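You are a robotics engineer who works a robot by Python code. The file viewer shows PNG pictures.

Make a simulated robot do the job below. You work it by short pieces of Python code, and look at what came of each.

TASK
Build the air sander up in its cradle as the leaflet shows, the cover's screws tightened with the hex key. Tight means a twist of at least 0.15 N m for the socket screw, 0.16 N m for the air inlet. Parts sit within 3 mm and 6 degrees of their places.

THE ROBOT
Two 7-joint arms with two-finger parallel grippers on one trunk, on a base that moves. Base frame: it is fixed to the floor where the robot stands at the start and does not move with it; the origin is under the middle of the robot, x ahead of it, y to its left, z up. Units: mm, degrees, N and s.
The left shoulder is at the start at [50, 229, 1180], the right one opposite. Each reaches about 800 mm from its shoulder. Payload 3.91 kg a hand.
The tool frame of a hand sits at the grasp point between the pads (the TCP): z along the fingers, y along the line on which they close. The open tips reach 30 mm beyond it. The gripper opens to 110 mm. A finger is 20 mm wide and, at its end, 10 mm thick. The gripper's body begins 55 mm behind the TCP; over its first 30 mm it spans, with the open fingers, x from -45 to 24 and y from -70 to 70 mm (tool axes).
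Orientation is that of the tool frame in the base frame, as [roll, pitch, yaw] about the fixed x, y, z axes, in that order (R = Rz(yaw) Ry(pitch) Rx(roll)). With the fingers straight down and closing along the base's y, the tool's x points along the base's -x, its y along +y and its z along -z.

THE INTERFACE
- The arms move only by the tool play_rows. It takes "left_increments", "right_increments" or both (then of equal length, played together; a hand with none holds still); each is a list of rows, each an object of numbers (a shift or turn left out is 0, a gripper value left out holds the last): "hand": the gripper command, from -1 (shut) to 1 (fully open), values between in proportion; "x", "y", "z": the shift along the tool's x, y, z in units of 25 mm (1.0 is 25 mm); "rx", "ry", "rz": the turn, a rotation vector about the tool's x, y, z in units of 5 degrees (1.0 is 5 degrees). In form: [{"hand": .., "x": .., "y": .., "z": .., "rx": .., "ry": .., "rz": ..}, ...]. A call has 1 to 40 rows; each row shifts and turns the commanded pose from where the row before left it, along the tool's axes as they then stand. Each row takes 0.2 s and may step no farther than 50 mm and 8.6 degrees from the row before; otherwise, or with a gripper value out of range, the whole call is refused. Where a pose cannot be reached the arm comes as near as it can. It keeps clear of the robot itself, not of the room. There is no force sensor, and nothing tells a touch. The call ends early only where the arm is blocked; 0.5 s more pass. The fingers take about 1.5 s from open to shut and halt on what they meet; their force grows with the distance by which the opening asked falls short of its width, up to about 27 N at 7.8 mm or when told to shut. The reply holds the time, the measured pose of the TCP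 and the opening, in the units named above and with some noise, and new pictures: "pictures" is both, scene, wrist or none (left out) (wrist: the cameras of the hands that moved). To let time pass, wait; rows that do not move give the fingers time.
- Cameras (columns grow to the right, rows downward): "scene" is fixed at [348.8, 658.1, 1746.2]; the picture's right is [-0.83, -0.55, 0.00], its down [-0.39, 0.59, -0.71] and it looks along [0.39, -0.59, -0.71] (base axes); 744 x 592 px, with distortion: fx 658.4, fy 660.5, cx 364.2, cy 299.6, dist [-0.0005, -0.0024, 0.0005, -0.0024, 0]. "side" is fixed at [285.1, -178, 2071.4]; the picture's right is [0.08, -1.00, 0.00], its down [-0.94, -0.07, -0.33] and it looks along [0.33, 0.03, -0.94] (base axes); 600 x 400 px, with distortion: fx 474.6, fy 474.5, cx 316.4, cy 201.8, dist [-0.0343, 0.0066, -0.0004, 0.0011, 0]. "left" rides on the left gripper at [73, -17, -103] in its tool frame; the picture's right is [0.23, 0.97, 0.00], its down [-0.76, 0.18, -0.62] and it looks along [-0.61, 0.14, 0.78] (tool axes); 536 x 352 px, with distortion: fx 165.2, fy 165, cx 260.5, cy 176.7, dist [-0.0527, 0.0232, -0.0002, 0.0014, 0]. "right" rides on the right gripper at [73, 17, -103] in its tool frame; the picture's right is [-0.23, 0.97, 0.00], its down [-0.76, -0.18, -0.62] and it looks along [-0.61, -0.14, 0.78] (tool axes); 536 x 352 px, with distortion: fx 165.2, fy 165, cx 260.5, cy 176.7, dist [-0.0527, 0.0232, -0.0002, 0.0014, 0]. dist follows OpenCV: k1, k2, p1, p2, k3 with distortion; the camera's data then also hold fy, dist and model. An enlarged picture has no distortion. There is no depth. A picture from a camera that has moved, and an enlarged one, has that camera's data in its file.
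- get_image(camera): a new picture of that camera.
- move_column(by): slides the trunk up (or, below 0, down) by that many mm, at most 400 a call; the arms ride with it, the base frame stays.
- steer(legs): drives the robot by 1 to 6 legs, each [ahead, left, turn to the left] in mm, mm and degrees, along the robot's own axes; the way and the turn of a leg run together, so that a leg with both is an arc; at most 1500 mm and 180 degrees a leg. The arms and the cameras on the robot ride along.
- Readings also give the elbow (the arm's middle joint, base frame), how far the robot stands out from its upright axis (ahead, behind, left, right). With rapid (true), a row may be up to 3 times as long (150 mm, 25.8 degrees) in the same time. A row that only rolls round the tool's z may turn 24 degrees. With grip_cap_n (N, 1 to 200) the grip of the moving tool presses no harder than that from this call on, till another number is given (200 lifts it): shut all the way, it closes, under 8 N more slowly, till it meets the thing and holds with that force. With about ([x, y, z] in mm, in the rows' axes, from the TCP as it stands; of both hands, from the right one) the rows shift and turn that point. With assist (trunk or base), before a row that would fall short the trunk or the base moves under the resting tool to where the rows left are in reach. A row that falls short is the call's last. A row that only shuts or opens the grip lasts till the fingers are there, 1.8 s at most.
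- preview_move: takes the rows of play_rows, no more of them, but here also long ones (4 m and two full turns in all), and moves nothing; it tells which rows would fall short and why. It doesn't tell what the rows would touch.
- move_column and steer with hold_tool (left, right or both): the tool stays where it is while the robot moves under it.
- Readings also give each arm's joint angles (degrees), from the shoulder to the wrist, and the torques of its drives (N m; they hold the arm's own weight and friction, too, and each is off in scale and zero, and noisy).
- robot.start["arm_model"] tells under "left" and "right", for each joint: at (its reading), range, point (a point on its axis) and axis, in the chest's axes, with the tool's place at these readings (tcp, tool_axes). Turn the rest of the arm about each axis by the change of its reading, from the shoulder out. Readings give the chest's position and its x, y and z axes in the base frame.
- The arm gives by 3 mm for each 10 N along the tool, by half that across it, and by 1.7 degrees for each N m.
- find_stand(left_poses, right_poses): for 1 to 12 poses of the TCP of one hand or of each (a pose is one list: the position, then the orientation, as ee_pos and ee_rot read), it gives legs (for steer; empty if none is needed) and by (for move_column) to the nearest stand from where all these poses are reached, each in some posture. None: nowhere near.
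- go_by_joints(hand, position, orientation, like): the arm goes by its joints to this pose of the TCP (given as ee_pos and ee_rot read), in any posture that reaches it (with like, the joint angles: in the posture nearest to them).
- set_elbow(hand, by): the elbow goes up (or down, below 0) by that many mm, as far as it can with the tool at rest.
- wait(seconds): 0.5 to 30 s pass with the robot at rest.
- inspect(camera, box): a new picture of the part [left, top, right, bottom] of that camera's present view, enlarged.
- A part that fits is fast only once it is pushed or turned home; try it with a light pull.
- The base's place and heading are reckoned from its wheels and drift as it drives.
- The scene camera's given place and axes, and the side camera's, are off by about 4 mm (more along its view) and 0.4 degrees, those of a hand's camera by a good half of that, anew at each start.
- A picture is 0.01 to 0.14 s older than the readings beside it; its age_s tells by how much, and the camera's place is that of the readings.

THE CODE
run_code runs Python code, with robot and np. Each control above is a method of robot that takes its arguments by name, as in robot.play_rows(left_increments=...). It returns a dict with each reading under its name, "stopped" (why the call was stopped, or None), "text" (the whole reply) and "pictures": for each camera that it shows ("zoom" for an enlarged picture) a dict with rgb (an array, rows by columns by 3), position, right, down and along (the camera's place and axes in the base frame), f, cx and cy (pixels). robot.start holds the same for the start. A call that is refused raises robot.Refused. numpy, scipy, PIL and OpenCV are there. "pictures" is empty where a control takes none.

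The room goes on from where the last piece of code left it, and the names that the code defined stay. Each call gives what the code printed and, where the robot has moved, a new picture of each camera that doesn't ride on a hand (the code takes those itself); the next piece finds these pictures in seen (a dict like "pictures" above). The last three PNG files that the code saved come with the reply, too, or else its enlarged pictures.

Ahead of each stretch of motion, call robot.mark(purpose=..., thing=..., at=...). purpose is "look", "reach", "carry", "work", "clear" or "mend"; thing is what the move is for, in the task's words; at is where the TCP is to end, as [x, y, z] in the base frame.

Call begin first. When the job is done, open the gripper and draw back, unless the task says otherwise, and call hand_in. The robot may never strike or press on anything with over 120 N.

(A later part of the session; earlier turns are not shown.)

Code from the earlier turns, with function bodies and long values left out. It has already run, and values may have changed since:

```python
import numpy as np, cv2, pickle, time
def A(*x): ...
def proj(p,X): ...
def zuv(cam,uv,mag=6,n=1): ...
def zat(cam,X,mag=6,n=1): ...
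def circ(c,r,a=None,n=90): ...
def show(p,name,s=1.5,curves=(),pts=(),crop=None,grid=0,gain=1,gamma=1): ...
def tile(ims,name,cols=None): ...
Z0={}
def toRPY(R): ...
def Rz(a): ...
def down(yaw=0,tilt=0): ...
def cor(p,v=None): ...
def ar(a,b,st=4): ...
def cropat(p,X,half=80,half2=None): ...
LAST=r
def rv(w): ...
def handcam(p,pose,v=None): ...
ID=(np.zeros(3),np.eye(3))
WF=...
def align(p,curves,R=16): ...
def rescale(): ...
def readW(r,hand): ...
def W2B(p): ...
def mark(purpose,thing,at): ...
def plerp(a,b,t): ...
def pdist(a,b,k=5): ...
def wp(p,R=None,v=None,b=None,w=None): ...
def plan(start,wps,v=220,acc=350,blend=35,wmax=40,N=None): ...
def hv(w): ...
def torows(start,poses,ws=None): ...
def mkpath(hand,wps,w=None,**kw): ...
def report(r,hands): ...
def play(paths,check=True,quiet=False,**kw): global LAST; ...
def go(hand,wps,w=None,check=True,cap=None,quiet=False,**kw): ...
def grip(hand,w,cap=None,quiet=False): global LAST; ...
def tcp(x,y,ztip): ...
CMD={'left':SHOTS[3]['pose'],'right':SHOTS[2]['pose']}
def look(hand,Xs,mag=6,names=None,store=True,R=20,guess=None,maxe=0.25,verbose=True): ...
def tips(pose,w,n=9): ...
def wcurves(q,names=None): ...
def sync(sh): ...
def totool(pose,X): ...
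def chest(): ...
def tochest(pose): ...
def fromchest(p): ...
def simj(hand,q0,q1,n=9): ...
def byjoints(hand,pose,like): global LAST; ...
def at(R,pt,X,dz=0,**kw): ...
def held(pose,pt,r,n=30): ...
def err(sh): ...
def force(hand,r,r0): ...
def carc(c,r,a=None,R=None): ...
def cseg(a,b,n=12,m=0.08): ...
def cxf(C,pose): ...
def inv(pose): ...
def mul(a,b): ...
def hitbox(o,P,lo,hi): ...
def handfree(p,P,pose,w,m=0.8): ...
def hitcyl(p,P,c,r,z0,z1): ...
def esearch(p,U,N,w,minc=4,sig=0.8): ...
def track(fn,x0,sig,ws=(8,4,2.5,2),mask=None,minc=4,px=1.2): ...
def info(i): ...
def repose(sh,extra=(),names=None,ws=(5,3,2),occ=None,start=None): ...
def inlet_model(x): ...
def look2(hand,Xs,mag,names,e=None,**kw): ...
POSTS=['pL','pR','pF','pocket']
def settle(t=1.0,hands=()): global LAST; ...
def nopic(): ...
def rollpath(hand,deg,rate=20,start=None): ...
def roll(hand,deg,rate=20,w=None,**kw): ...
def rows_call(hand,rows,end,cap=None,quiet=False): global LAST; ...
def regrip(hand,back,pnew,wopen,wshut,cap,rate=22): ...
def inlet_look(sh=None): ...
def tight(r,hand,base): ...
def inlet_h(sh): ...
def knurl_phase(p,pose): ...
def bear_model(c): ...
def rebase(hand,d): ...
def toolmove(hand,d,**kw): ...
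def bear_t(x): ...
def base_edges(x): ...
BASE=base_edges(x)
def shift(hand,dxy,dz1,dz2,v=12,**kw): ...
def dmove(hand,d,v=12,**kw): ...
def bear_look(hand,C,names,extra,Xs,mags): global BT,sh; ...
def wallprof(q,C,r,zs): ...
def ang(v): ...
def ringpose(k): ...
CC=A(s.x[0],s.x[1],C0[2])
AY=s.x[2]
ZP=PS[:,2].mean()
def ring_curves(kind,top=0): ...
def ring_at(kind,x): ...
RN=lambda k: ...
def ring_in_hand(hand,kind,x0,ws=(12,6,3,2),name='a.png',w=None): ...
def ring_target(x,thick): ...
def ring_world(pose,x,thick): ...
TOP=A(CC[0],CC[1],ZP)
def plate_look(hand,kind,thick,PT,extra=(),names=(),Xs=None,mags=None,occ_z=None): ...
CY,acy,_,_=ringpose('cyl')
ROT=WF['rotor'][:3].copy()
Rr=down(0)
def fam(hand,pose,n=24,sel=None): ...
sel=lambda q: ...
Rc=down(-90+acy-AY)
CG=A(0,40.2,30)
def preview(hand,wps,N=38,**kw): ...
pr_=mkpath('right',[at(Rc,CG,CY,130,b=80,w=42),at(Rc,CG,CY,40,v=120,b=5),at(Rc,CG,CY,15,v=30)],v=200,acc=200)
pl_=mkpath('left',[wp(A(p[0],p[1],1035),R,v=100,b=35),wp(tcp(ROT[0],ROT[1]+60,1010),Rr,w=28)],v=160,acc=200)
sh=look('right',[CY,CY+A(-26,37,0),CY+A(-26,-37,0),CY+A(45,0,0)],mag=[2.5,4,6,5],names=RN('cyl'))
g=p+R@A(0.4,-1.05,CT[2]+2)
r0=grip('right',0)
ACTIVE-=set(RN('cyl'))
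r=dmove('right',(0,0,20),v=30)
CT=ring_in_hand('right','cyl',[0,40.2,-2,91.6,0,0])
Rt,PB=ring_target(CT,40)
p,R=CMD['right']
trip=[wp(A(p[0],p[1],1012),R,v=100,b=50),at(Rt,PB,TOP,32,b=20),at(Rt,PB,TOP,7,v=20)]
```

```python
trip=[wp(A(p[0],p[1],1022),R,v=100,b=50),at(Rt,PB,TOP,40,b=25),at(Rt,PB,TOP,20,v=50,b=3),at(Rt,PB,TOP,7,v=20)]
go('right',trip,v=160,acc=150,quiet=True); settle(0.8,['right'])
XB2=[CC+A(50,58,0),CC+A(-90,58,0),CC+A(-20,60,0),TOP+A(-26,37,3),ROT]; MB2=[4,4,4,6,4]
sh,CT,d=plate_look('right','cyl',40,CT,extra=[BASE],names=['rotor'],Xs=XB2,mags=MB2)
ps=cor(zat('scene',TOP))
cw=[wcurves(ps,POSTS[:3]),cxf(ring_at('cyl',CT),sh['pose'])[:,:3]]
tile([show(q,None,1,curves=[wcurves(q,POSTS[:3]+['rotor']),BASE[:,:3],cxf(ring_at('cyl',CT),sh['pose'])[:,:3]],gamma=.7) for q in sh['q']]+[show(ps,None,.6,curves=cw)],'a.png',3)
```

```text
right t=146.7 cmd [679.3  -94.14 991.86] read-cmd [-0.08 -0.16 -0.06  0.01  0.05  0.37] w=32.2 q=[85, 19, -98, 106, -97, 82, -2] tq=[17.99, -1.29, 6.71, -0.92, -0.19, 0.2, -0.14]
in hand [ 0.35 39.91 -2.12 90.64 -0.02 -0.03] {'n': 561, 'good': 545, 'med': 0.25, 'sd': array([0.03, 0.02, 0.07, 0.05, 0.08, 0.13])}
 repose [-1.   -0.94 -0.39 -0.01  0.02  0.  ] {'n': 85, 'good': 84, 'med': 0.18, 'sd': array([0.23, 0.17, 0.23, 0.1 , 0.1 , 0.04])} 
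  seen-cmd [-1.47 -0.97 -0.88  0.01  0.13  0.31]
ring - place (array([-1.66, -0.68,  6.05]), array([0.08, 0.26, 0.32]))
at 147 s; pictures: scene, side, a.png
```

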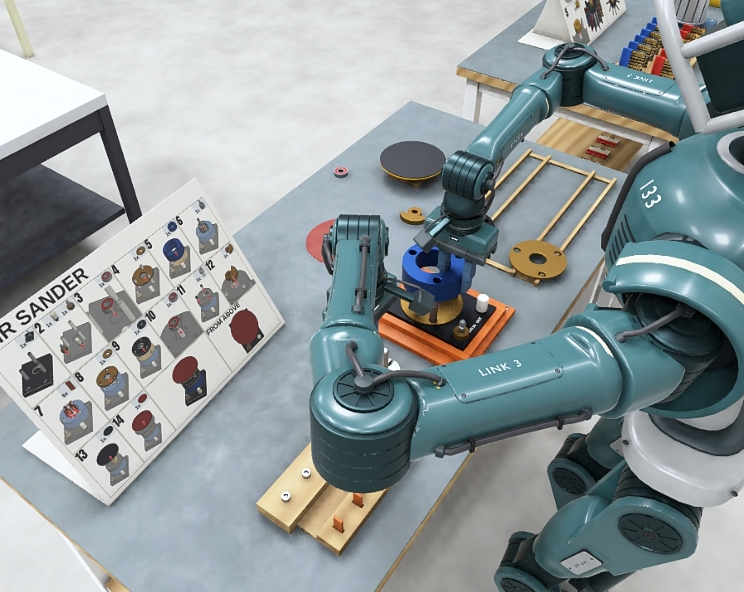

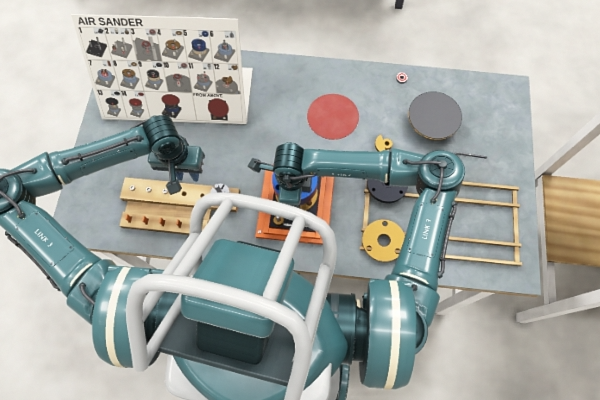

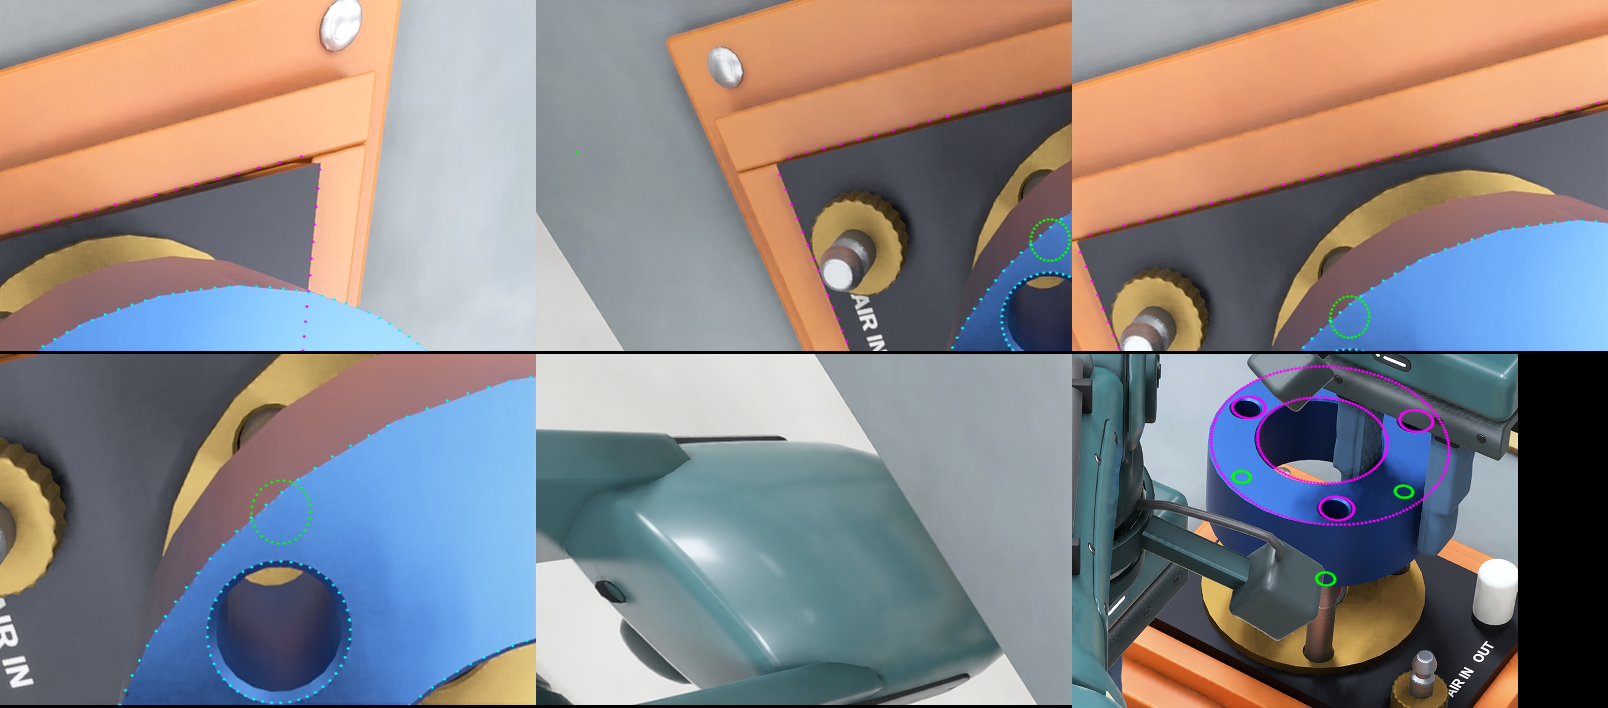

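```python
ps=cor(zat('scene',TOP+A(0,0,15),n=2))
shl=look('left',[TOP+A(0,0,45),CC+A(-60,40,0),CC+A(-90,-20,0),ROT,WF['scr0'][:3]],mag=[5,5,5,5,6],names=['rotor','scr0'],verbose=False)
cw=sh['pose'][0]+sh['pose'][1]@CT[:3]
repose(shl,names=['rotor','scr0'],extra=[BASE[BASE[:,0]<650]],occ=lambda q,C:hitcyl(q,C,cw,58,cw[2]-40,cw[2]))
def ring_w(kind,x): return cxf(ring_curves(kind),(np.array(x[:3]),rv([x[4],x[5],0])@Rz(x[3])))
x0=np.r_[cw,AY+0.3,0,0]; T0=np.r_[TOP+A(0,0,40),AY,0,0]; print('hand',x0-T0)
for nm,V in (('scene',[ps]),('left',shl['q'][:1]),('both',[ps,shl['q'][0]])):
    x,i=track(lambda x:[(p,ring_w('cyl',x)) for p in V],x0,[2,2,.4 if len(V)==1 else 2,1,.3,.3],ws=(6,3,2),mask=lambda p,C:handfree(p,C,sh['pose'],32.2)); print(nm,x-T0,info(i))
tile([show(ps,None,1.2,curves=[ring_w('cyl',x)[:,:3],circ(CC+A(0,0,5),56)]),show(shl['q'][0],None,1.5,curves=[ring_w('cyl',x)[:,:3],wcurves(shl['q'][0],POSTS[:3])])],'a.png')
```

```text
repose [-0.05 -0.01  0.1   0.   -0.01 -0.01] {'n': 140, 'good': 136, 'med': 0.23, 'sd': array([0.21, 0.13, 0.12, 0.05, 0.09, 0.04])} 
  seen-cmd [ 2.17  0.21 -0.68 -0.06  0.14 -0.27]
hand [-1.47 -0.73  6.05  0.3   0.    0.  ]
scene [-0.5   0.47  5.94  0.34  0.19  0.43] {'n': 253, 'good': 249, 'med': 0.16, 'sd': array([0.2 , 0.37, 0.37, 0.09, 0.12, 0.09])}
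left [-0.56 -0.09  5.96  0.4   0.04  0.11] {'n': 79, 'good': 76, 'med': 0.24, 'sd': array([0.32, 0.51, 0.34, 0.22, 0.19, 0.2 ])}
both [-1.06  1.47  6.96  0.42  0.27  0.37] {'n': 332, 'good': 313, 'med': 0.24, 'sd': array([0.12, 0.22, 0.21, 0.08, 0.1 , 0.08])}
at 147 s; pictures: a.png
```

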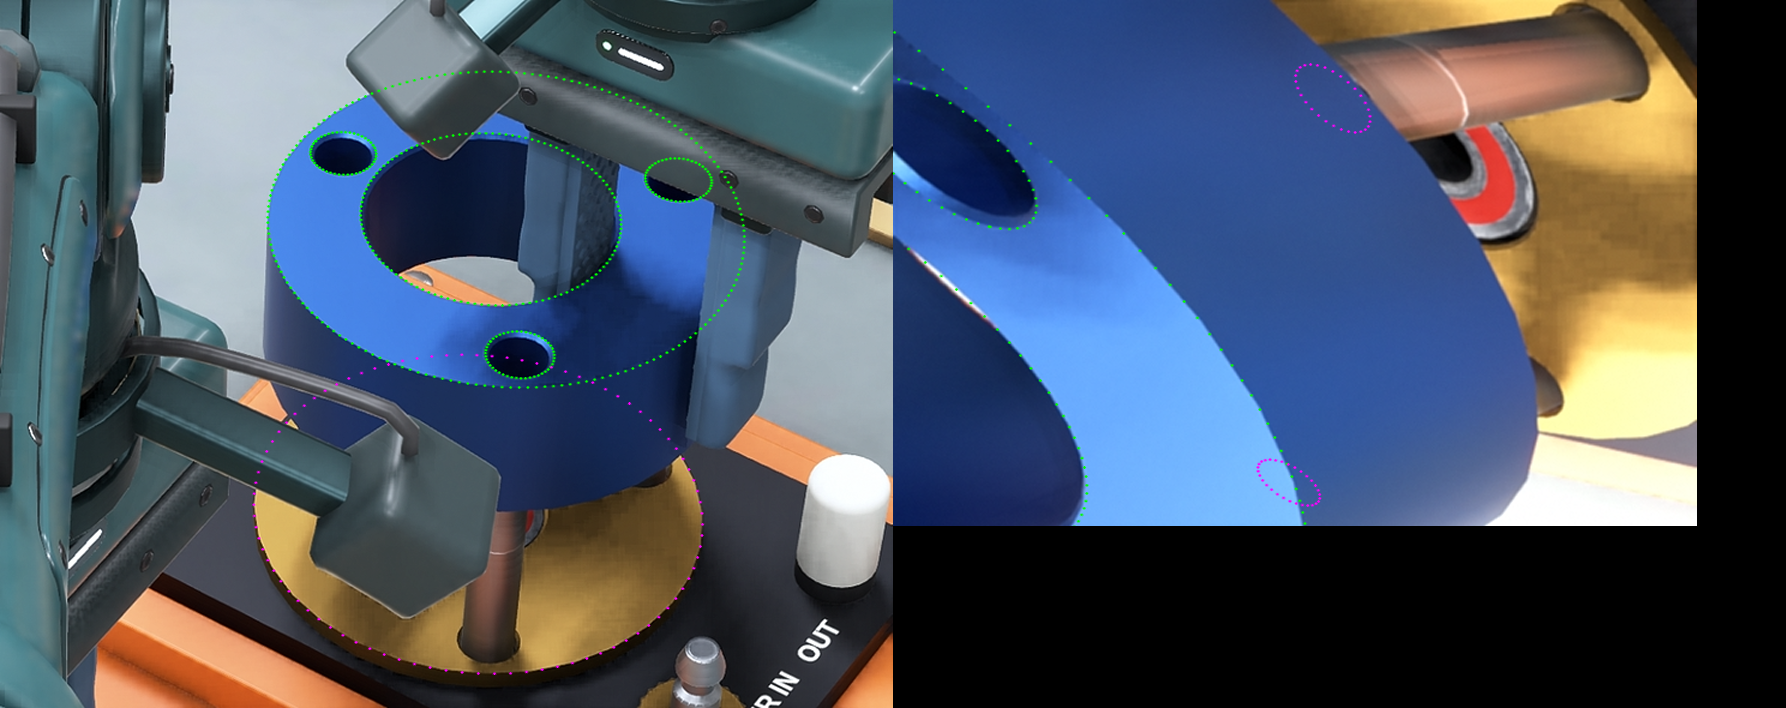

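```python
def corrected(hand,pt,dpos,drot):
    """command pose that moves the tool point pt by -dpos and turns the tool by -drot about it"""
    p,R=CMD[hand]; X=p+R@pt; R2=rv(-np.array(drot,float))@R; return X-np.array(dpos,float)-R2@pt,R2
r0=LAST
p,R=corrected('right',PB,(-0.65,0.2,0),(0.1,0.28,0.33))
r=go('right',[wp(p-A(0,0,2.5),R,b=1),wp(p-A(0,0,14),R)],v=12); F=force('right',r,r0); print('F',F)
if abs(F[2])<5:
    r=dmove('right',(0,0,-(6-14+ZP-CC[2]-5.2+0.5)),v=30); print('F',force('right',r,r0))
ps=cor(zat('scene',TOP))
x,i=track(lambda x:[(ps,ring_w('cyl',x))],np.r_[CC+A(0,0,45.2),AY,0,0],[.3,.3,3,1,.5,.5],ws=(10,6,3,2),mask=lambda p,C:handfree(p,C,CMD['right'],32.2)); print(x-np.r_[CC+A(0,0,45),AY,0,0],info(i))
show(ps,'a.png',1.2,curves=[ring_w('cyl',x)[:,:3]]);
```

```text
right t=148.4 cmd [679.77 -94.04 977.66] read-cmd [-0.85  1.14  0.84  0.01  0.33  0.2 ] w=32.2 q=[84, 19, -99, 105, -98, 81, -1] tq=[18.16, -2.35, 6.63, -0.19, -0.37, 0.11, -0.13]
F [-0.23 -0.76  0.36]
 right t=150.4 cmd [679.77 -94.04 934.78] read-cmd [-0.45  0.05  2.12  0.01  0.23  0.2 ] w=32.2 q=[80, 18, -102, 103, -103, 78, -2] tq=[17.72, -2.17, 6.36, -0.42, -0.45, 0.5, -0.09]
F [-0.33  0.98  0.35]
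[-0.13 -0.1   1.97 -0.17  0.03  0.39] {'n': 147, 'good': 131, 'med': 0.21, 'sd': array([0.14, 0.26, 0.31, 0.18, 0.26, 0.13])}
at 150 s; pictures: scene, side, a.png
```

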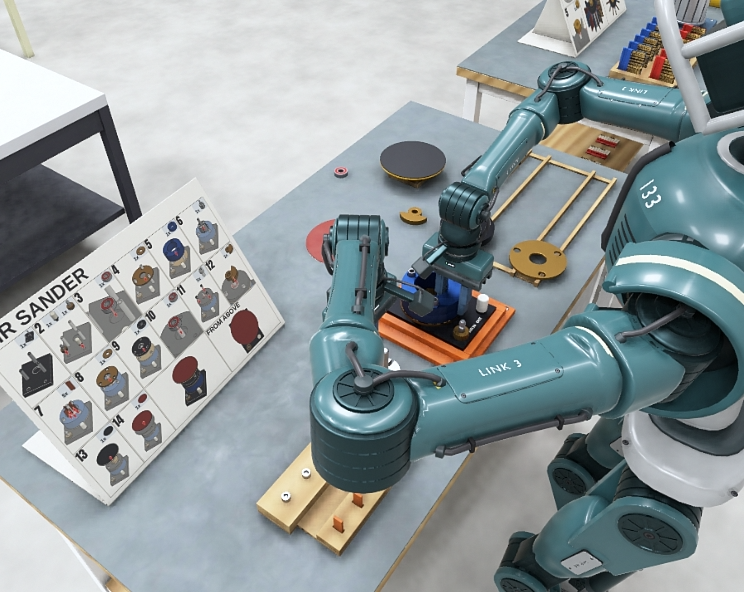

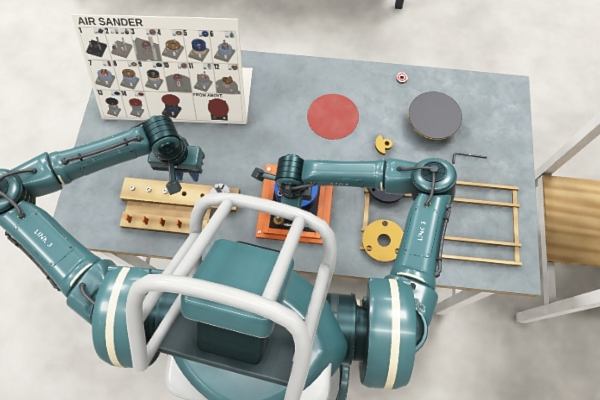

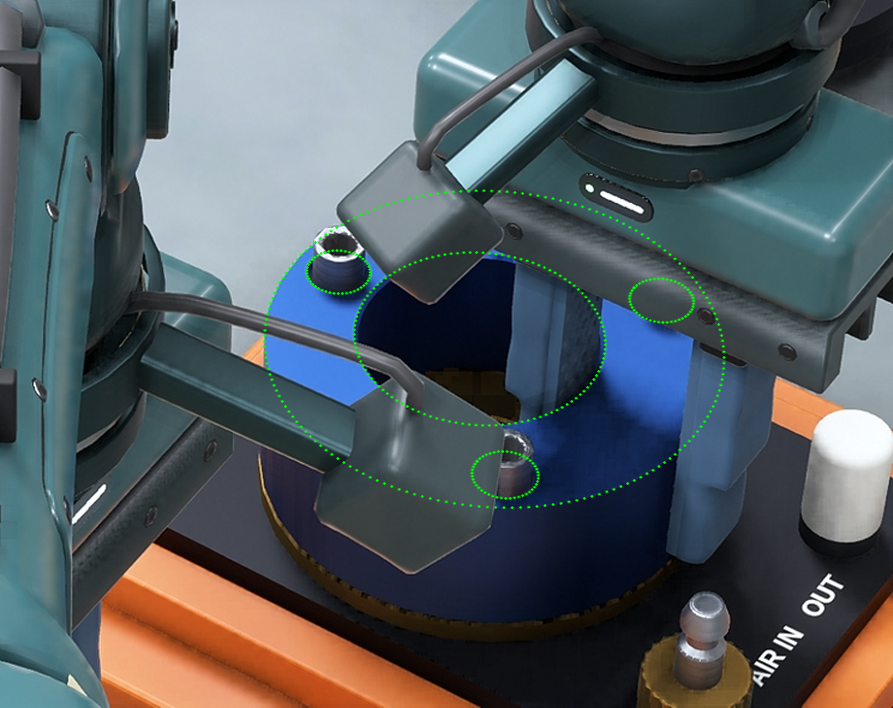

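```python
r=dmove('right',(0,0,-2.6),v=10); print('F',force('right',r,r0))
mark('clear','blue cylinder',tcp(700,-330,1000))
grip('right',42,quiet=True)
ps=cor(zat('scene',TOP))
x,i=track(lambda x:[(ps,ring_w('cyl',x))],np.r_[CC+A(0,0,45.2),AY,0,0],[.3,.3,3,1,.5,.5],ws=(10,6,3,2),mask=lambda p,C:handfree(p,C,CMD['right'],42)); print(x-np.r_[CC+A(0,0,45),AY,0,0],info(i))
sh=look('right',[TOP+A(-26,37,0),TOP+A(45,0,0),CC+A(0,0,5),CC+A(0,0,45)],mag=[5,5,6,2.5],names=POSTS[:3],verbose=False); repose(sh,names=POSTS[:3])
x,i=track(lambda x:[(p,ring_w('cyl',x)) for p in sh['q']],x,[2,2,3,1,.5,.5],ws=(10,6,3,2),mask=lambda p,C:handfree(p,C,sh['pose'],42)); print(x-np.r_[CC+A(0,0,45),AY,0,0],info(i)); CYL=x
show(sh['q'][3],'a.png',1.2,curves=[ring_w('cyl',x)[:,:3]]);
```

```text
right t=151.0 cmd [679.77 -94.04 932.18] read-cmd [-1.33 -2.16  3.42  0.   -0.07  0.4 ] w=32.2 q=[80, 18, -102, 103, -103, 77, -2] tq=[16.95, -1.82, 5.16, -0.9, -0.37, 0.79, -0.05]
F [-0.02  2.46  2.89]
[-0.15 -0.08  0.71 -0.17 -0.15  0.27] {'n': 157, 'good': 139, 'med': 0.28, 'sd': array([0.14, 0.26, 0.31, 0.17, 0.26, 0.13])}
 repose [ 0.02 -0.05 -0.02  0.    0.    0.03] {'n': 114, 'good': 99, 'med': 0.49, 'sd': array([0.05, 0.1 , 0.17, 0.1 , 0.09, 0.06])} 
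  seen-cmd [ 0.51 -1.8  -0.03  0.12  0.2   0.62]
[ 0.03 -0.55 -0.13  0.27 -0.03  0.05] {'n': 490, 'good': 454, 'med': 0.28, 'sd': array([0.02, 0.03, 0.07, 0.04, 0.13, 0.08])}
at 152 s; pictures: scene, side, a.png
```

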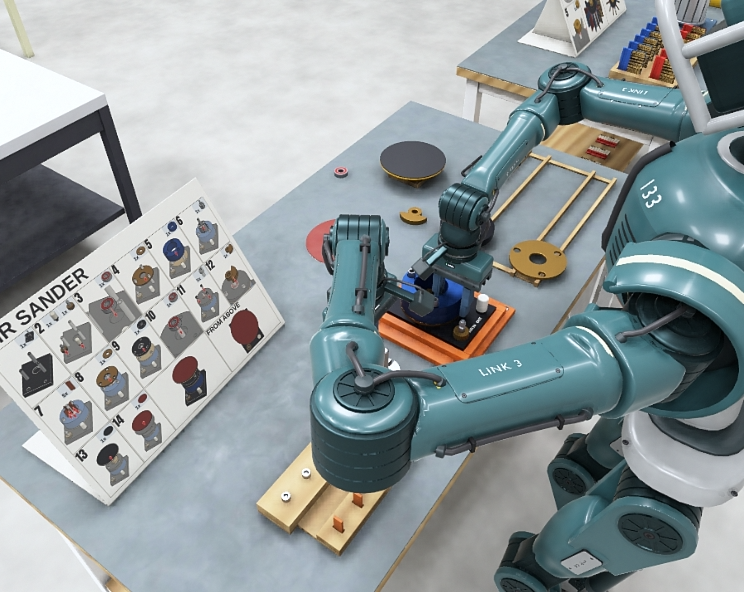

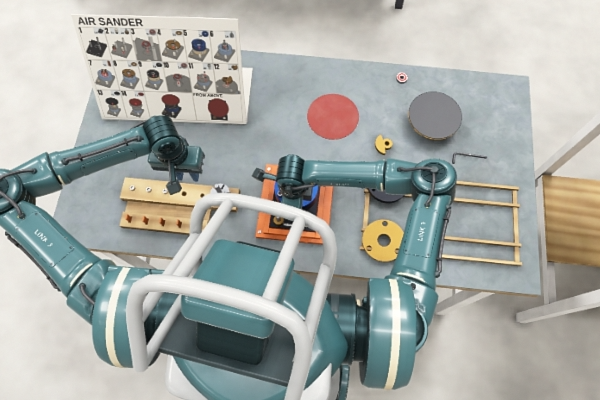

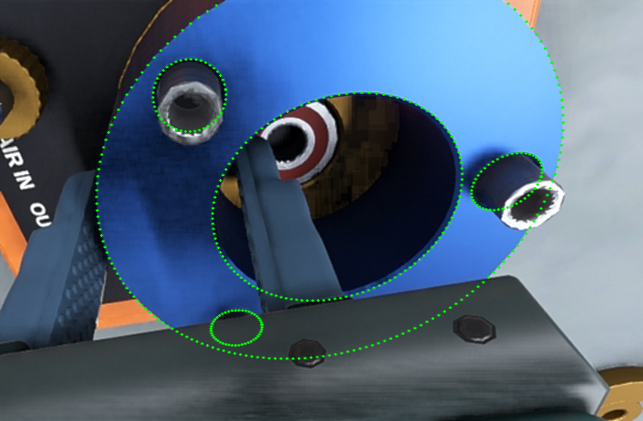

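```python
p,R=CMD['right']
pr_=mkpath('right',[wp(A(p[0],p[1],1030),R,v=100,b=30),wp(A(690,-320,1060),down(-178))],v=160,acc=200)
pl_=mkpath('left',[wp(tcp(ROT[0],ROT[1],1005),Rr,b=15),wp(tcp(ROT[0],ROT[1],980),Rr,v=25)],v=70,acc=150)
pl_=([CMD['left']]*8+pl_[0],[None]*8+pl_[1])
mark('reach','rotor',tcp(ROT[0],ROT[1],ROT[2]+5))
play({'left':pl_,'right':pr_},quiet=True); settle(0.8,['left','right'])
sh=look('left',[ROT+A(0,0,10),WF['scr0'][:3],TOP+A(-26,37,0),ROT+A(0,0,46)],mag=[5,5,5,6],names=['rotor','scr0','pL'],verbose=False)
def rotor_curves(slots=True):
    C=[carc(A(0,0,0),24.77,np.concatenate([ar(9,63,3)+72*k for k in range(5)]))]
    for k in range(5):
        Q=Rz(72*k)
        for s in(-1,1): C.append(cseg(Q@A(9.7,s*SL[0],0),Q@A(24.6,s*SL[1],0),10))
        C.append(cseg(Q@A(SL[2],-2.4,0),Q@A(SL[2],2.4,0),4,.2))
    return np.vstack(C)
SL=[2.4,2.8,9.6]
def rotor_w(x): return cxf(rotor_curves(),(np.array(x[:3]),rv([x[4],x[5],0])@Rz(x[3])))
repose(sh,names=['rotor','scr0','pL'],occ=lambda q,C:hitcyl(q,C,ROT,6.8,ROT[2],ROT[2]+46.5))
q=sh['q'][0]
def f(x):
    SL[:]=x[6:9]; return [(q,rotor_w(x))]
x,i=track(f,np.r_[ROT,-92,0,0,2.4,2.8,9.6],[.5,.5,.3,3,.3,.3,.3,.3,.3],ws=(6,3,2),mask=lambda p,C:handfree(p,C,sh['pose'],28)&~hitcyl(p,C,ROT,6.8,ROT[2],ROT[2]+46.5)); print(x,info(i)); RW=x[:6]; SL[:]=x[6:9]
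pd=cor(zat('side',CC,n=3)); xb,i=track(lambda x:[(pd,bear_model(CC+x))],[0,0,4.4],[1,1,.2],ws=(4,2)); print('bearing',xb,info(i))
tile([show(q,None,1.6,curves=[rotor_w(RW)[:,:3],circ(ROT+A(0,0,46.5),4.1,n=20),circ(ROT,6,n=20)]),show(pd,None,3,crop=cropat(pd,CC+A(0,0,20),95),curves=[bear_model(CC+xb)[:,:3]],gamma=.7)],'a.png')
```

```text
left t=156.8 cmd [ 694.7   101.24 1010.  ] read-cmd [ 0.05 -2.05 -1.1  -0.1   0.1  -0.31] w=27.8 q=[96, 47, -108, 117, 88, -76, 69] tq=[10.82, -0.52, 4.81, 0.45, 0.06, 0.01, 0.05]
 right t=156.8 cmd [ 690. -320. 1060.] read-cmd [ 0.57 -1.64  0.6   0.1   0.1   0.09] w=41.9 q=[92, 61, -93, 120, -90, 88, 57] tq=[11.54, -2.62, 4.53, -1.44, 0.09, 0.31, -0.11]
 repose [ 0.03 -0.13  0.18  0.06 -0.01 -0.  ] {'n': 203, 'good': 178, 'med': 0.34, 'sd': array([0.15, 0.09, 0.1 , 0.04, 0.09, 0.03])} 
  seen-cmd [ 0.28 -0.95 -0.75  0.01  0.09 -0.28]
[694.76 101.2  922.24 -91.7   -0.05   0.01   2.53   2.62   9.57] {'n': 176, 'good': 176, 'med': 0.15, 'sd': array([0.09, 0.04, 0.22, 0.12, 0.25, 0.25, 0.07, 0.07, 0.08])}
bearing [-0.46 -0.41  4.39] {'n': 118, 'good': 116, 'med': 0.05, 'sd': array([0.11, 0.07, 0.2 ])}
at 157 s; pictures: scene, side, a.png
```

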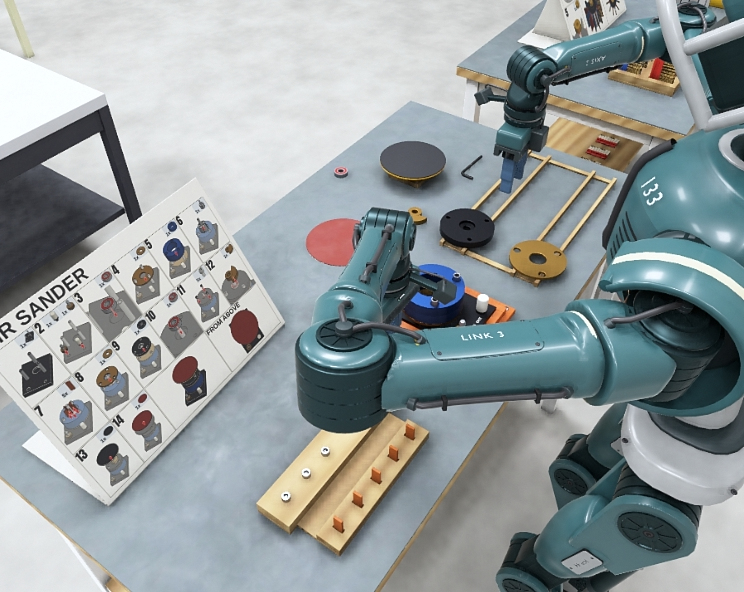

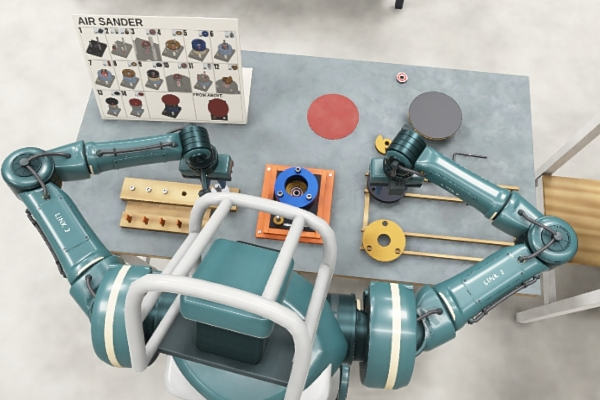

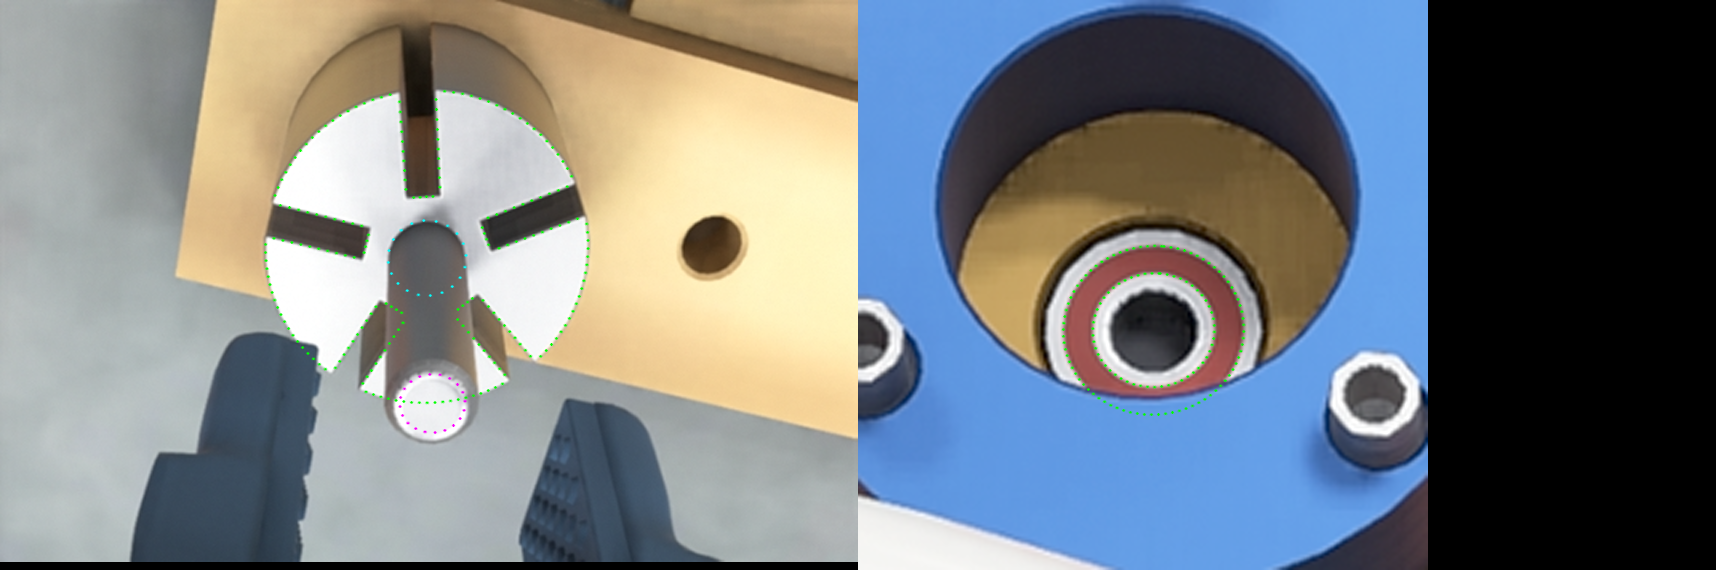

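```python
e=err(sh)[:3]; g=tcp(RW[0],RW[1],RW[2]+7)-e*A(1,0.6,1)
go('left',[wp(g+A(0,0,42),Rr,b=3),wp(g,Rr)],v=45,w=22,quiet=True)
r0=grip('left',0)
def rotor_t(x): return cxf(rotor_curves(),(np.array(x[:3]),rv([x[4],x[5],0])@Rz(x[3])))
def rotor_in_hand(x0,name='a.png'):
    base=robot.get_image(camera='left')['pictures']['left']; base['cam']='left'
    p=handcam(zuv('left',proj(handcam(base,ID),x0[:3])[0],4.5),ID); c=A(*x0[:3])
    x,i=track(lambda x:[(p,rotor_t(x))],x0,[2,2,1,3,1,1],ws=(10,5,3,2),mask=lambda p,C:handfree(p,C,ID,LAST['left_width'])&~hitcyl(p,C,c,6.8,c[2]-47,c[2])); print('rotor in hand',x,info(i))
    if name: show(p,name,1.5,curves=[rotor_t(x)[:,:3],tips(ID,LAST['left_width']+2)])
    return x
RT=rotor_in_hand(A(0,0,37,180+91.7,0,0),None)
ACTIVE-={'rotor'}
mark('carry','rotor',tcp(CC[0],CC[1],CC[2]+51))
r=dmove('left',(0,0,25),v=30); print('F',force('left',r,r0))
RT=rotor_in_hand(RT)
```

```text
left t=159.4 cmd [694.48 101.77 959.99] read-cmd [ 0.07 -1.19 -0.99 -0.1   0.1  -0.31] w=11.7 q=[90, 46, -111, 114, 81, -71, 70] tq=[11.15, -0.78, 4.69, 0.88, 0.17, -0.02, 0.06]
rotor in hand [  0.04  -0.17  37.11 271.58   0.23  -0.44] {'n': 99, 'good': 99, 'med': 0.17, 'sd': array([0.18, 0.09, 0.34, 0.25, 0.49, 0.7 ])}
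 left t=160.8 cmd [694.48 101.77 984.99] read-cmd [ 0.47 -1.58 -0.89 -0.1   0.1  -0.31] w=11.7 q=[93, 47, -109, 116, 84, -74, 69] tq=[12.72, 0.01, 6.29, 0.57, 0.0, 0.01, 0.05]
F [-1.   -0.34 -4.7 ]
rotor in hand [  0.03  -0.16  37.11 271.67   0.29  -0.68] {'n': 99, 'good': 99, 'med': 0.13, 'sd': array([0.17, 0.08, 0.34, 0.24, 0.48, 0.7 ])}
at 161 s; pictures: scene, side, a.png
```

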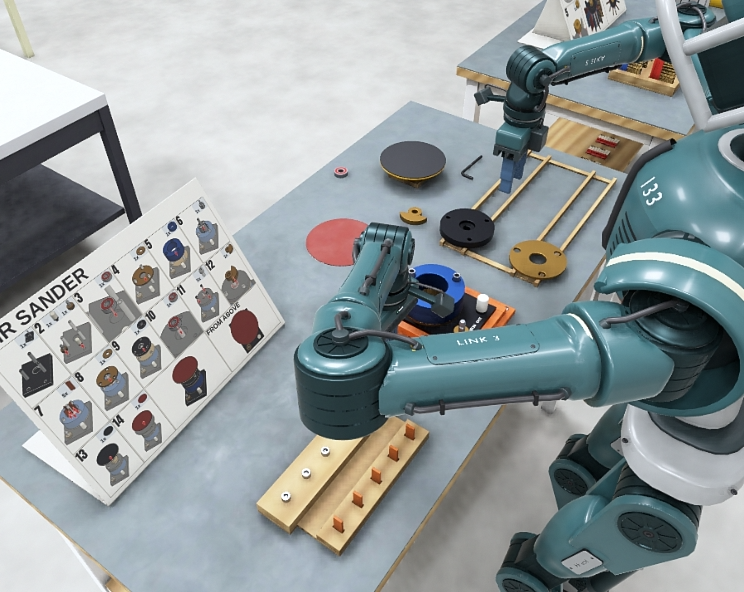

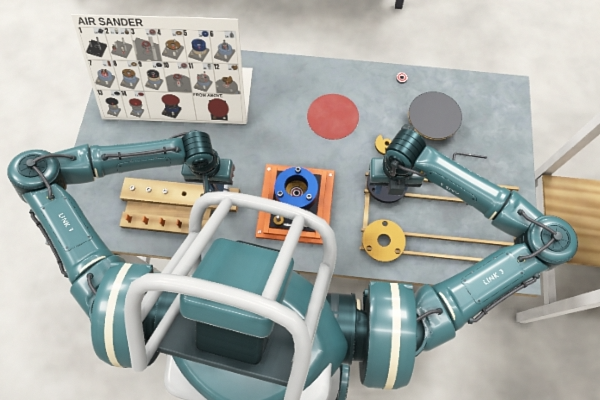

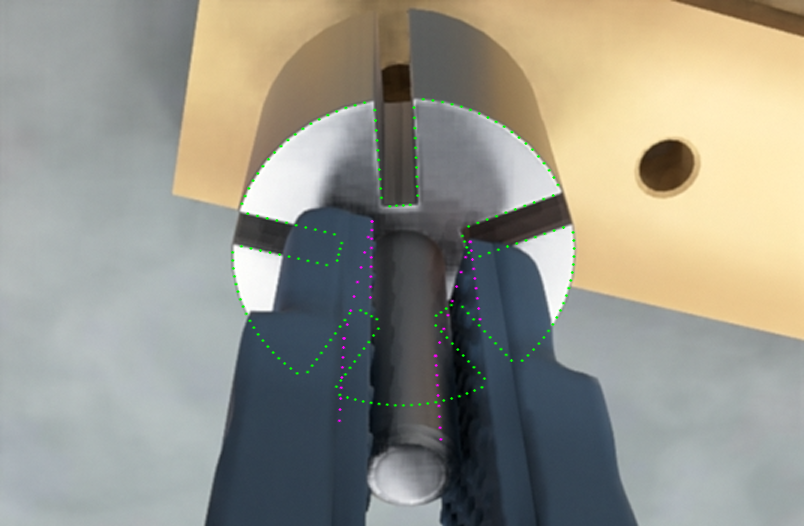

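```python
RB=A(0.03,-0.16,76.1); TB=A(CC[0]-0.3,CC[1]-0.35,CC[2]+45)
p,R=CMD['left']
go('left',[wp(A(p[0],p[1],1062),Rr,v=100,b=35),at(Rr,RB,TB,48,b=20),at(Rr,RB,TB,16,v=50,b=3),at(Rr,RB,TB,4,v=20)],v=140,acc=150,quiet=True); settle(0.8,['left'])
CYC=ring_w('cyl',CYL)
def cradle_look(hand,Xc,occ=None,mag=5):
    sh=look(hand,[Xc,TOP+A(-26,37,0),TOP+A(-26,-37,0),TOP+A(45,0,0),CC+A(0,0,45)],mag=[mag,5,5,5,2.5],names=POSTS[:3],verbose=False)
    o=lambda q,C:(np.any([hitcyl(q,C,WF[k],7,930,ZP-.3) for k in POSTS[:3]],0)&(C[:,2]<ZP-1))|(occ(q,C) if occ else False)
    return repose(sh,names=POSTS[:3],extra=[CYC],occ=o)
sh=cradle_look('left',TB+A(0,0,25),occ=lambda q,C:hitcyl(q,C,TB,26,TB[2]+3,TB[2]+44),mag=4)
RT=rotor_in_hand(RT,None); print('rotor bottom',sh['pose'][0]+sh['pose'][1]@RB-TB)
shr=look('right',[TB+A(0,0,10)],mag=4,names=[],verbose=False,store=False)
tile([show(q,None,1.4,curves=[CYC[:,:3],wcurves(q,POSTS[:3]),np.vstack([held(sh['pose'],RB,24.8,60),cxf(rotor_t(RT),sh['pose'])[:,:3]])]) for q in (sh['q'][0],shr['q'][0])],'a.png')
```

```text
left t=165.9 cmd [ 718.96  -94.68 1016.38] read-cmd [ 0.28 -1.61  0.02 -0.1   0.1  -0.31] w=11.7 q=[94, 11, -103, 93, 93, -77, 81] tq=[15.38, 0.12, 6.89, -0.12, 0.08, 0.0, 0.08]
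 repose [ 0.07 -0.11 -0.03 -0.    0.03  0.05] {'n': 910, 'good': 887, 'med': 0.25, 'sd': array([0.1 , 0.1 , 0.07, 0.07, 0.07, 0.04])} 
  seen-cmd [ 0.63 -0.66 -0.26 -0.11  0.16  0.15]
rotor in hand [  0.12  -0.16  36.98 271.5    0.08  -0.66] {'n': 99, 'good': 99, 'med': 0.13, 'sd': array([0.17, 0.08, 0.33, 0.24, 0.48, 0.69])}
rotor bottom [ 0.42 -0.8   3.74]
at 166 s; pictures: scene, side, a.png
```

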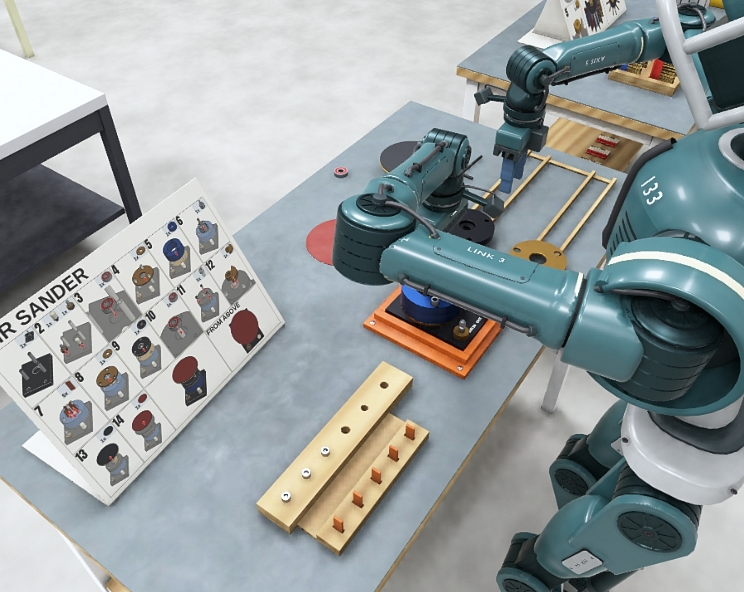

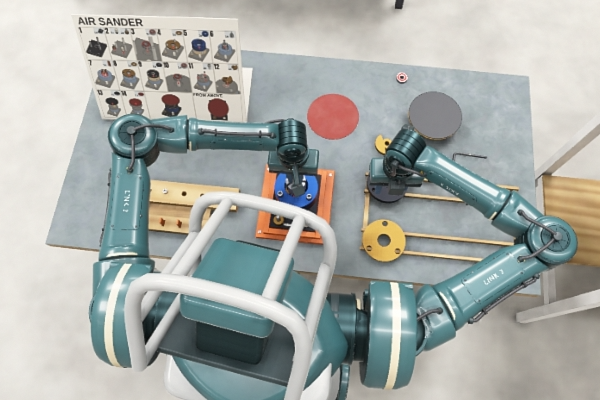

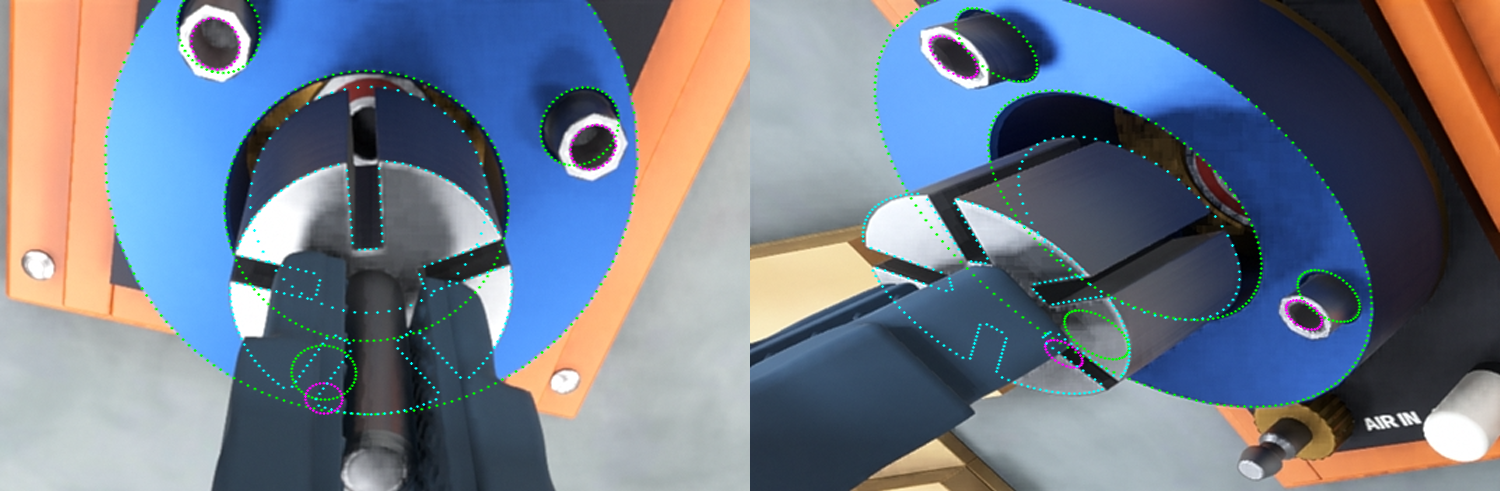

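```python
r0=LAST
r=shift('left',(-0.3,0.5),2.5,3.74+27,v=22); print('F',force('left',r,r0))
sh=cradle_look('left',TB+A(0,0,10),occ=lambda q,C:hitcyl(q,C,TB,26,TB[2]-3,TB[2]+13),mag=4)
RT=rotor_in_hand(RT,None); d=sh['pose'][0]+sh['pose'][1]@RB-TB; print('rotor bottom',d); nopic()
```

```text
left t=167.9 cmd [718.66 -94.18 985.64] read-cmd [ 1.78 -1.2   1.16 -0.1   0.1  -0.31] w=11.7 q=[91, 10, -106, 92, 91, -74, 81] tq=[15.27, -0.51, 6.85, 0.29, 0.08, -0.02, 0.09]
F [0.37 0.13 0.16]
 repose [ 0.04 -0.08  0.04 -0.02  0.04  0.05] {'n': 933, 'good': 913, 'med': 0.25, 'sd': array([0.05, 0.06, 0.05, 0.06, 0.06, 0.03])} 
  seen-cmd [ 1.57 -0.35  0.3  -0.13  0.16  0.17]
rotor in hand [  0.2   -0.16  36.8  271.39  -0.13  -0.62] {'n': 99, 'good': 99, 'med': 0.12, 'sd': array([0.16, 0.08, 0.32, 0.24, 0.47, 0.69])}
rotor bottom [  1.06  -0.03 -26.44]
at 168 s; pictures: scene, side, a.png
```

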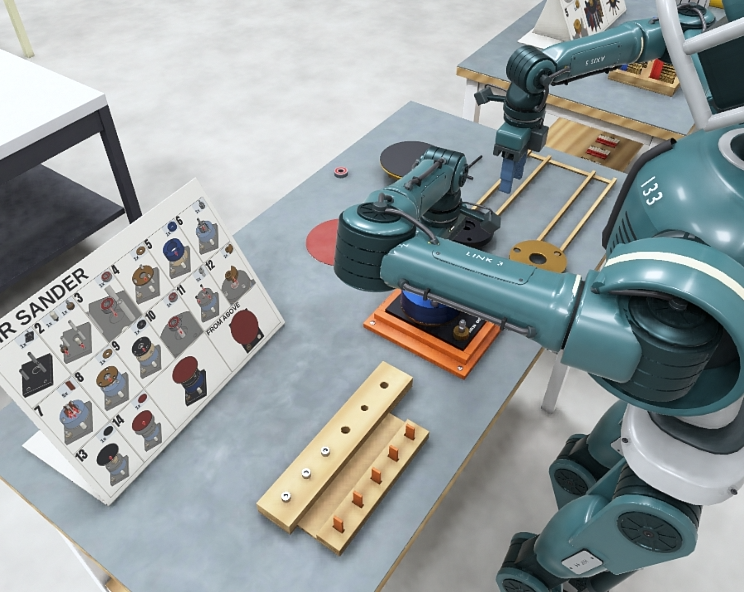

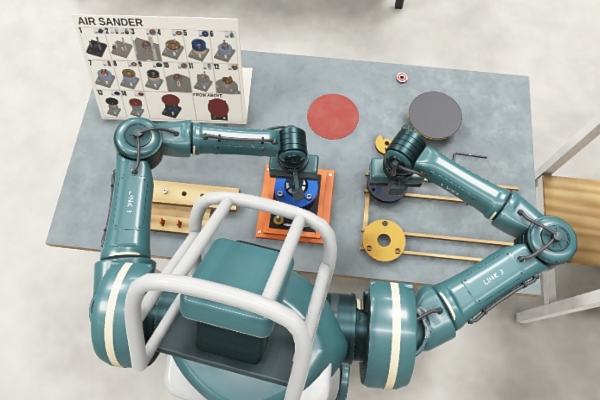

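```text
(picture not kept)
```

```python
r0=LAST
r=shift('left',(-1.05,0),1,7,v=8); F=force('left',r,r0); print('F',F)
if F[2]<4:
    r=dmove('left',(0,0,-7.8),v=10); print('F',force('left',r,r0))
sh=cradle_look('left',TB+A(0,0,0),mag=4)
RT=rotor_in_hand(RT); d=sh['pose'][0]+sh['pose'][1]@RT[:3]-TB; print('rotor top - cylinder top',d)
```

```text
left t=169.1 cmd [717.61 -94.18 978.64] read-cmd [ 1.32 -0.91 -0.54 -0.1   0.2  -0.31] w=11.7 q=[90, 10, -106, 92, 90, -74, 82] tq=[15.13, -0.55, 6.67, 0.06, -0.01, 0.07, 0.08]
F [-0.6   0.39  0.96]
 left t=170.3 cmd [717.61 -94.18 970.84] read-cmd [ 1.82 -0.81  1.36 -0.1   0.1  -0.21] w=11.7 q=[90, 10, -107, 92, 89, -73, 82] tq=[12.98, 0.4, 5.21, 0.72, 0.09, -0.15, 0.11]
F [ 0.34 -0.76  5.03]
 repose [ 0.11 -0.11 -0.03  0.01 -0.01  0.06] {'n': 889, 'good': 863, 'med': 0.27, 'sd': array([0.04, 0.04, 0.05, 0.06, 0.06, 0.04])} 
  seen-cmd [ 1.35  0.36  1.31 -0.14  0.06  0.12]
rotor in hand [  0.22  -0.16  36.79 271.4   -0.17  -0.47] {'n': 99, 'good': 99, 'med': 0.15, 'sd': array([0.16, 0.08, 0.31, 0.23, 0.47, 0.69])}
rotor top - cylinder top [-0.22  0.77 -0.91]
at 170 s; pictures: scene, side, a.png
```

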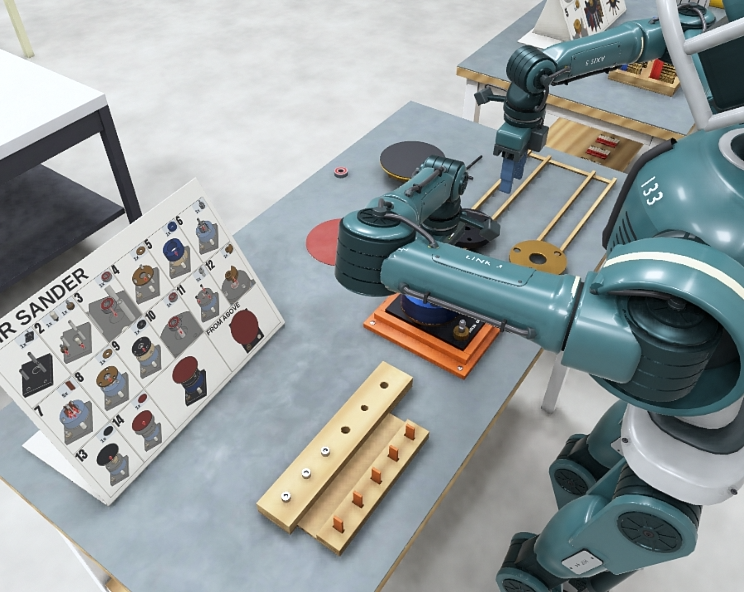

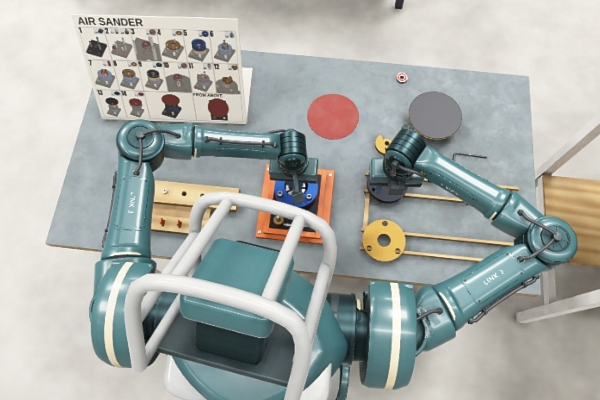

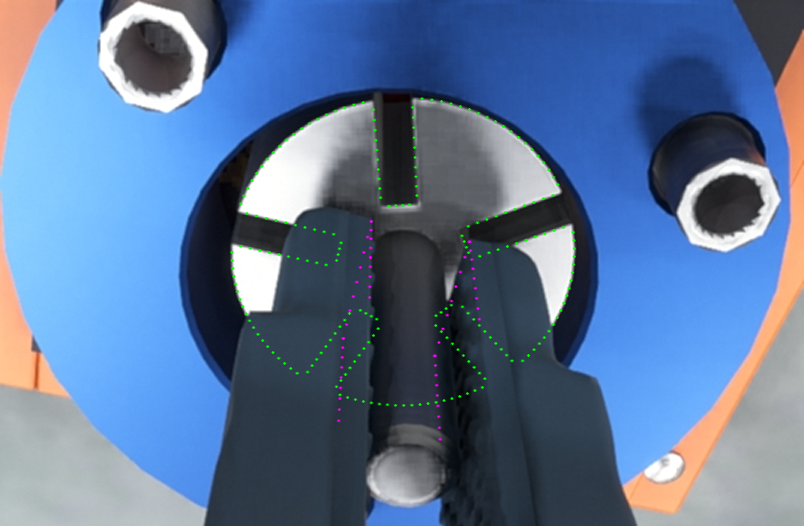

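```python
VD=[7,2,38.5]
def box_edges(cam,hw,ht,z0,z1,n=10,top=True,bottom=True):
    """edges of a box (local axes, top at z1) that are silhouettes or top edges as seen from cam"""
    sx=1 if cam[0]>hw else -1 if cam[0]<-hw else 0; sy=1 if cam[1]>ht else -1 if cam[1]<-ht else 0; C=[]
    if top: C+=[cseg((-hw,s*ht,z1),(hw,s*ht,z1),n) for s in(-1,1) if s!=sy]+[cseg((s*hw,-ht,z1),(s*hw,ht,z1),4,.25) for s in(-1,1) if s!=sx]
    vs=[(sx,-sy),(-sx,sy)] if sx and sy else [(sx,1),(sx,-1)] if sx else [(1,sy),(-1,sy)]
    C+=[cseg((a*hw,b*ht,z0),(a*hw,b*ht,z1),2*n) for a,b in vs]
    if bottom:
        if sx: C.append(cseg((sx*hw,-ht,z0),(sx*hw,ht,z0),4,.25))
        if sy: C.append(cseg((-hw,sy*ht,z0),(hw,sy*ht,z0),n))
    return np.vstack(C)
VANES=[]
for k in range(5):
    c=A(611.6+k*1.27,158.3+45*k,904); V=[cor(Z0['vanA'][1]),cor(Z0['vanA' if k<3 else 'vanB'][0])]
    f=lambda x:[(p,cxf(box_edges(Rz(-AY)@(p['position']-c),x[3],x[4],-22,0,bottom=False),(x[:3],Rz(AY)))) for p in V]
    x,i=track(f,np.r_[c,7,2],[3,3,3,.5,.3],ws=(6,4,2,2)); print(x,info(i)); VANES.append(x[:3])
tile([show(p,None,4,curves=[C[:,:3]],crop=cropat(p,x[:3]-A(0,0,10),60)) for p,C in f(x)],'a.png')
```

```text
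[611.19 158.57 904.55   6.93   1.82] {'n': 108, 'good': 108, 'med': 0.11, 'sd': array([0.05, 0.07, 0.25, 0.07, 0.11])}
[612.48 203.54 904.6    6.92   1.82] {'n': 108, 'good': 107, 'med': 0.1, 'sd': array([0.05, 0.07, 0.26, 0.08, 0.11])}
[613.77 248.5  904.6    6.91   1.83] {'n': 108, 'good': 106, 'med': 0.06, 'sd': array([0.05, 0.07, 0.26, 0.08, 0.11])}
[615.03 293.46 904.7    6.9    1.82] {'n': 106, 'good': 104, 'med': 0.08, 'sd': array([0.05, 0.07, 0.26, 0.08, 0.1 ])}
[616.3  338.42 904.78   6.91   1.81] {'n': 107, 'good': 102, 'med': 0.07, 'sd': array([0.06, 0.06, 0.26, 0.08, 0.09])}
at 170 s; pictures: a.png
```

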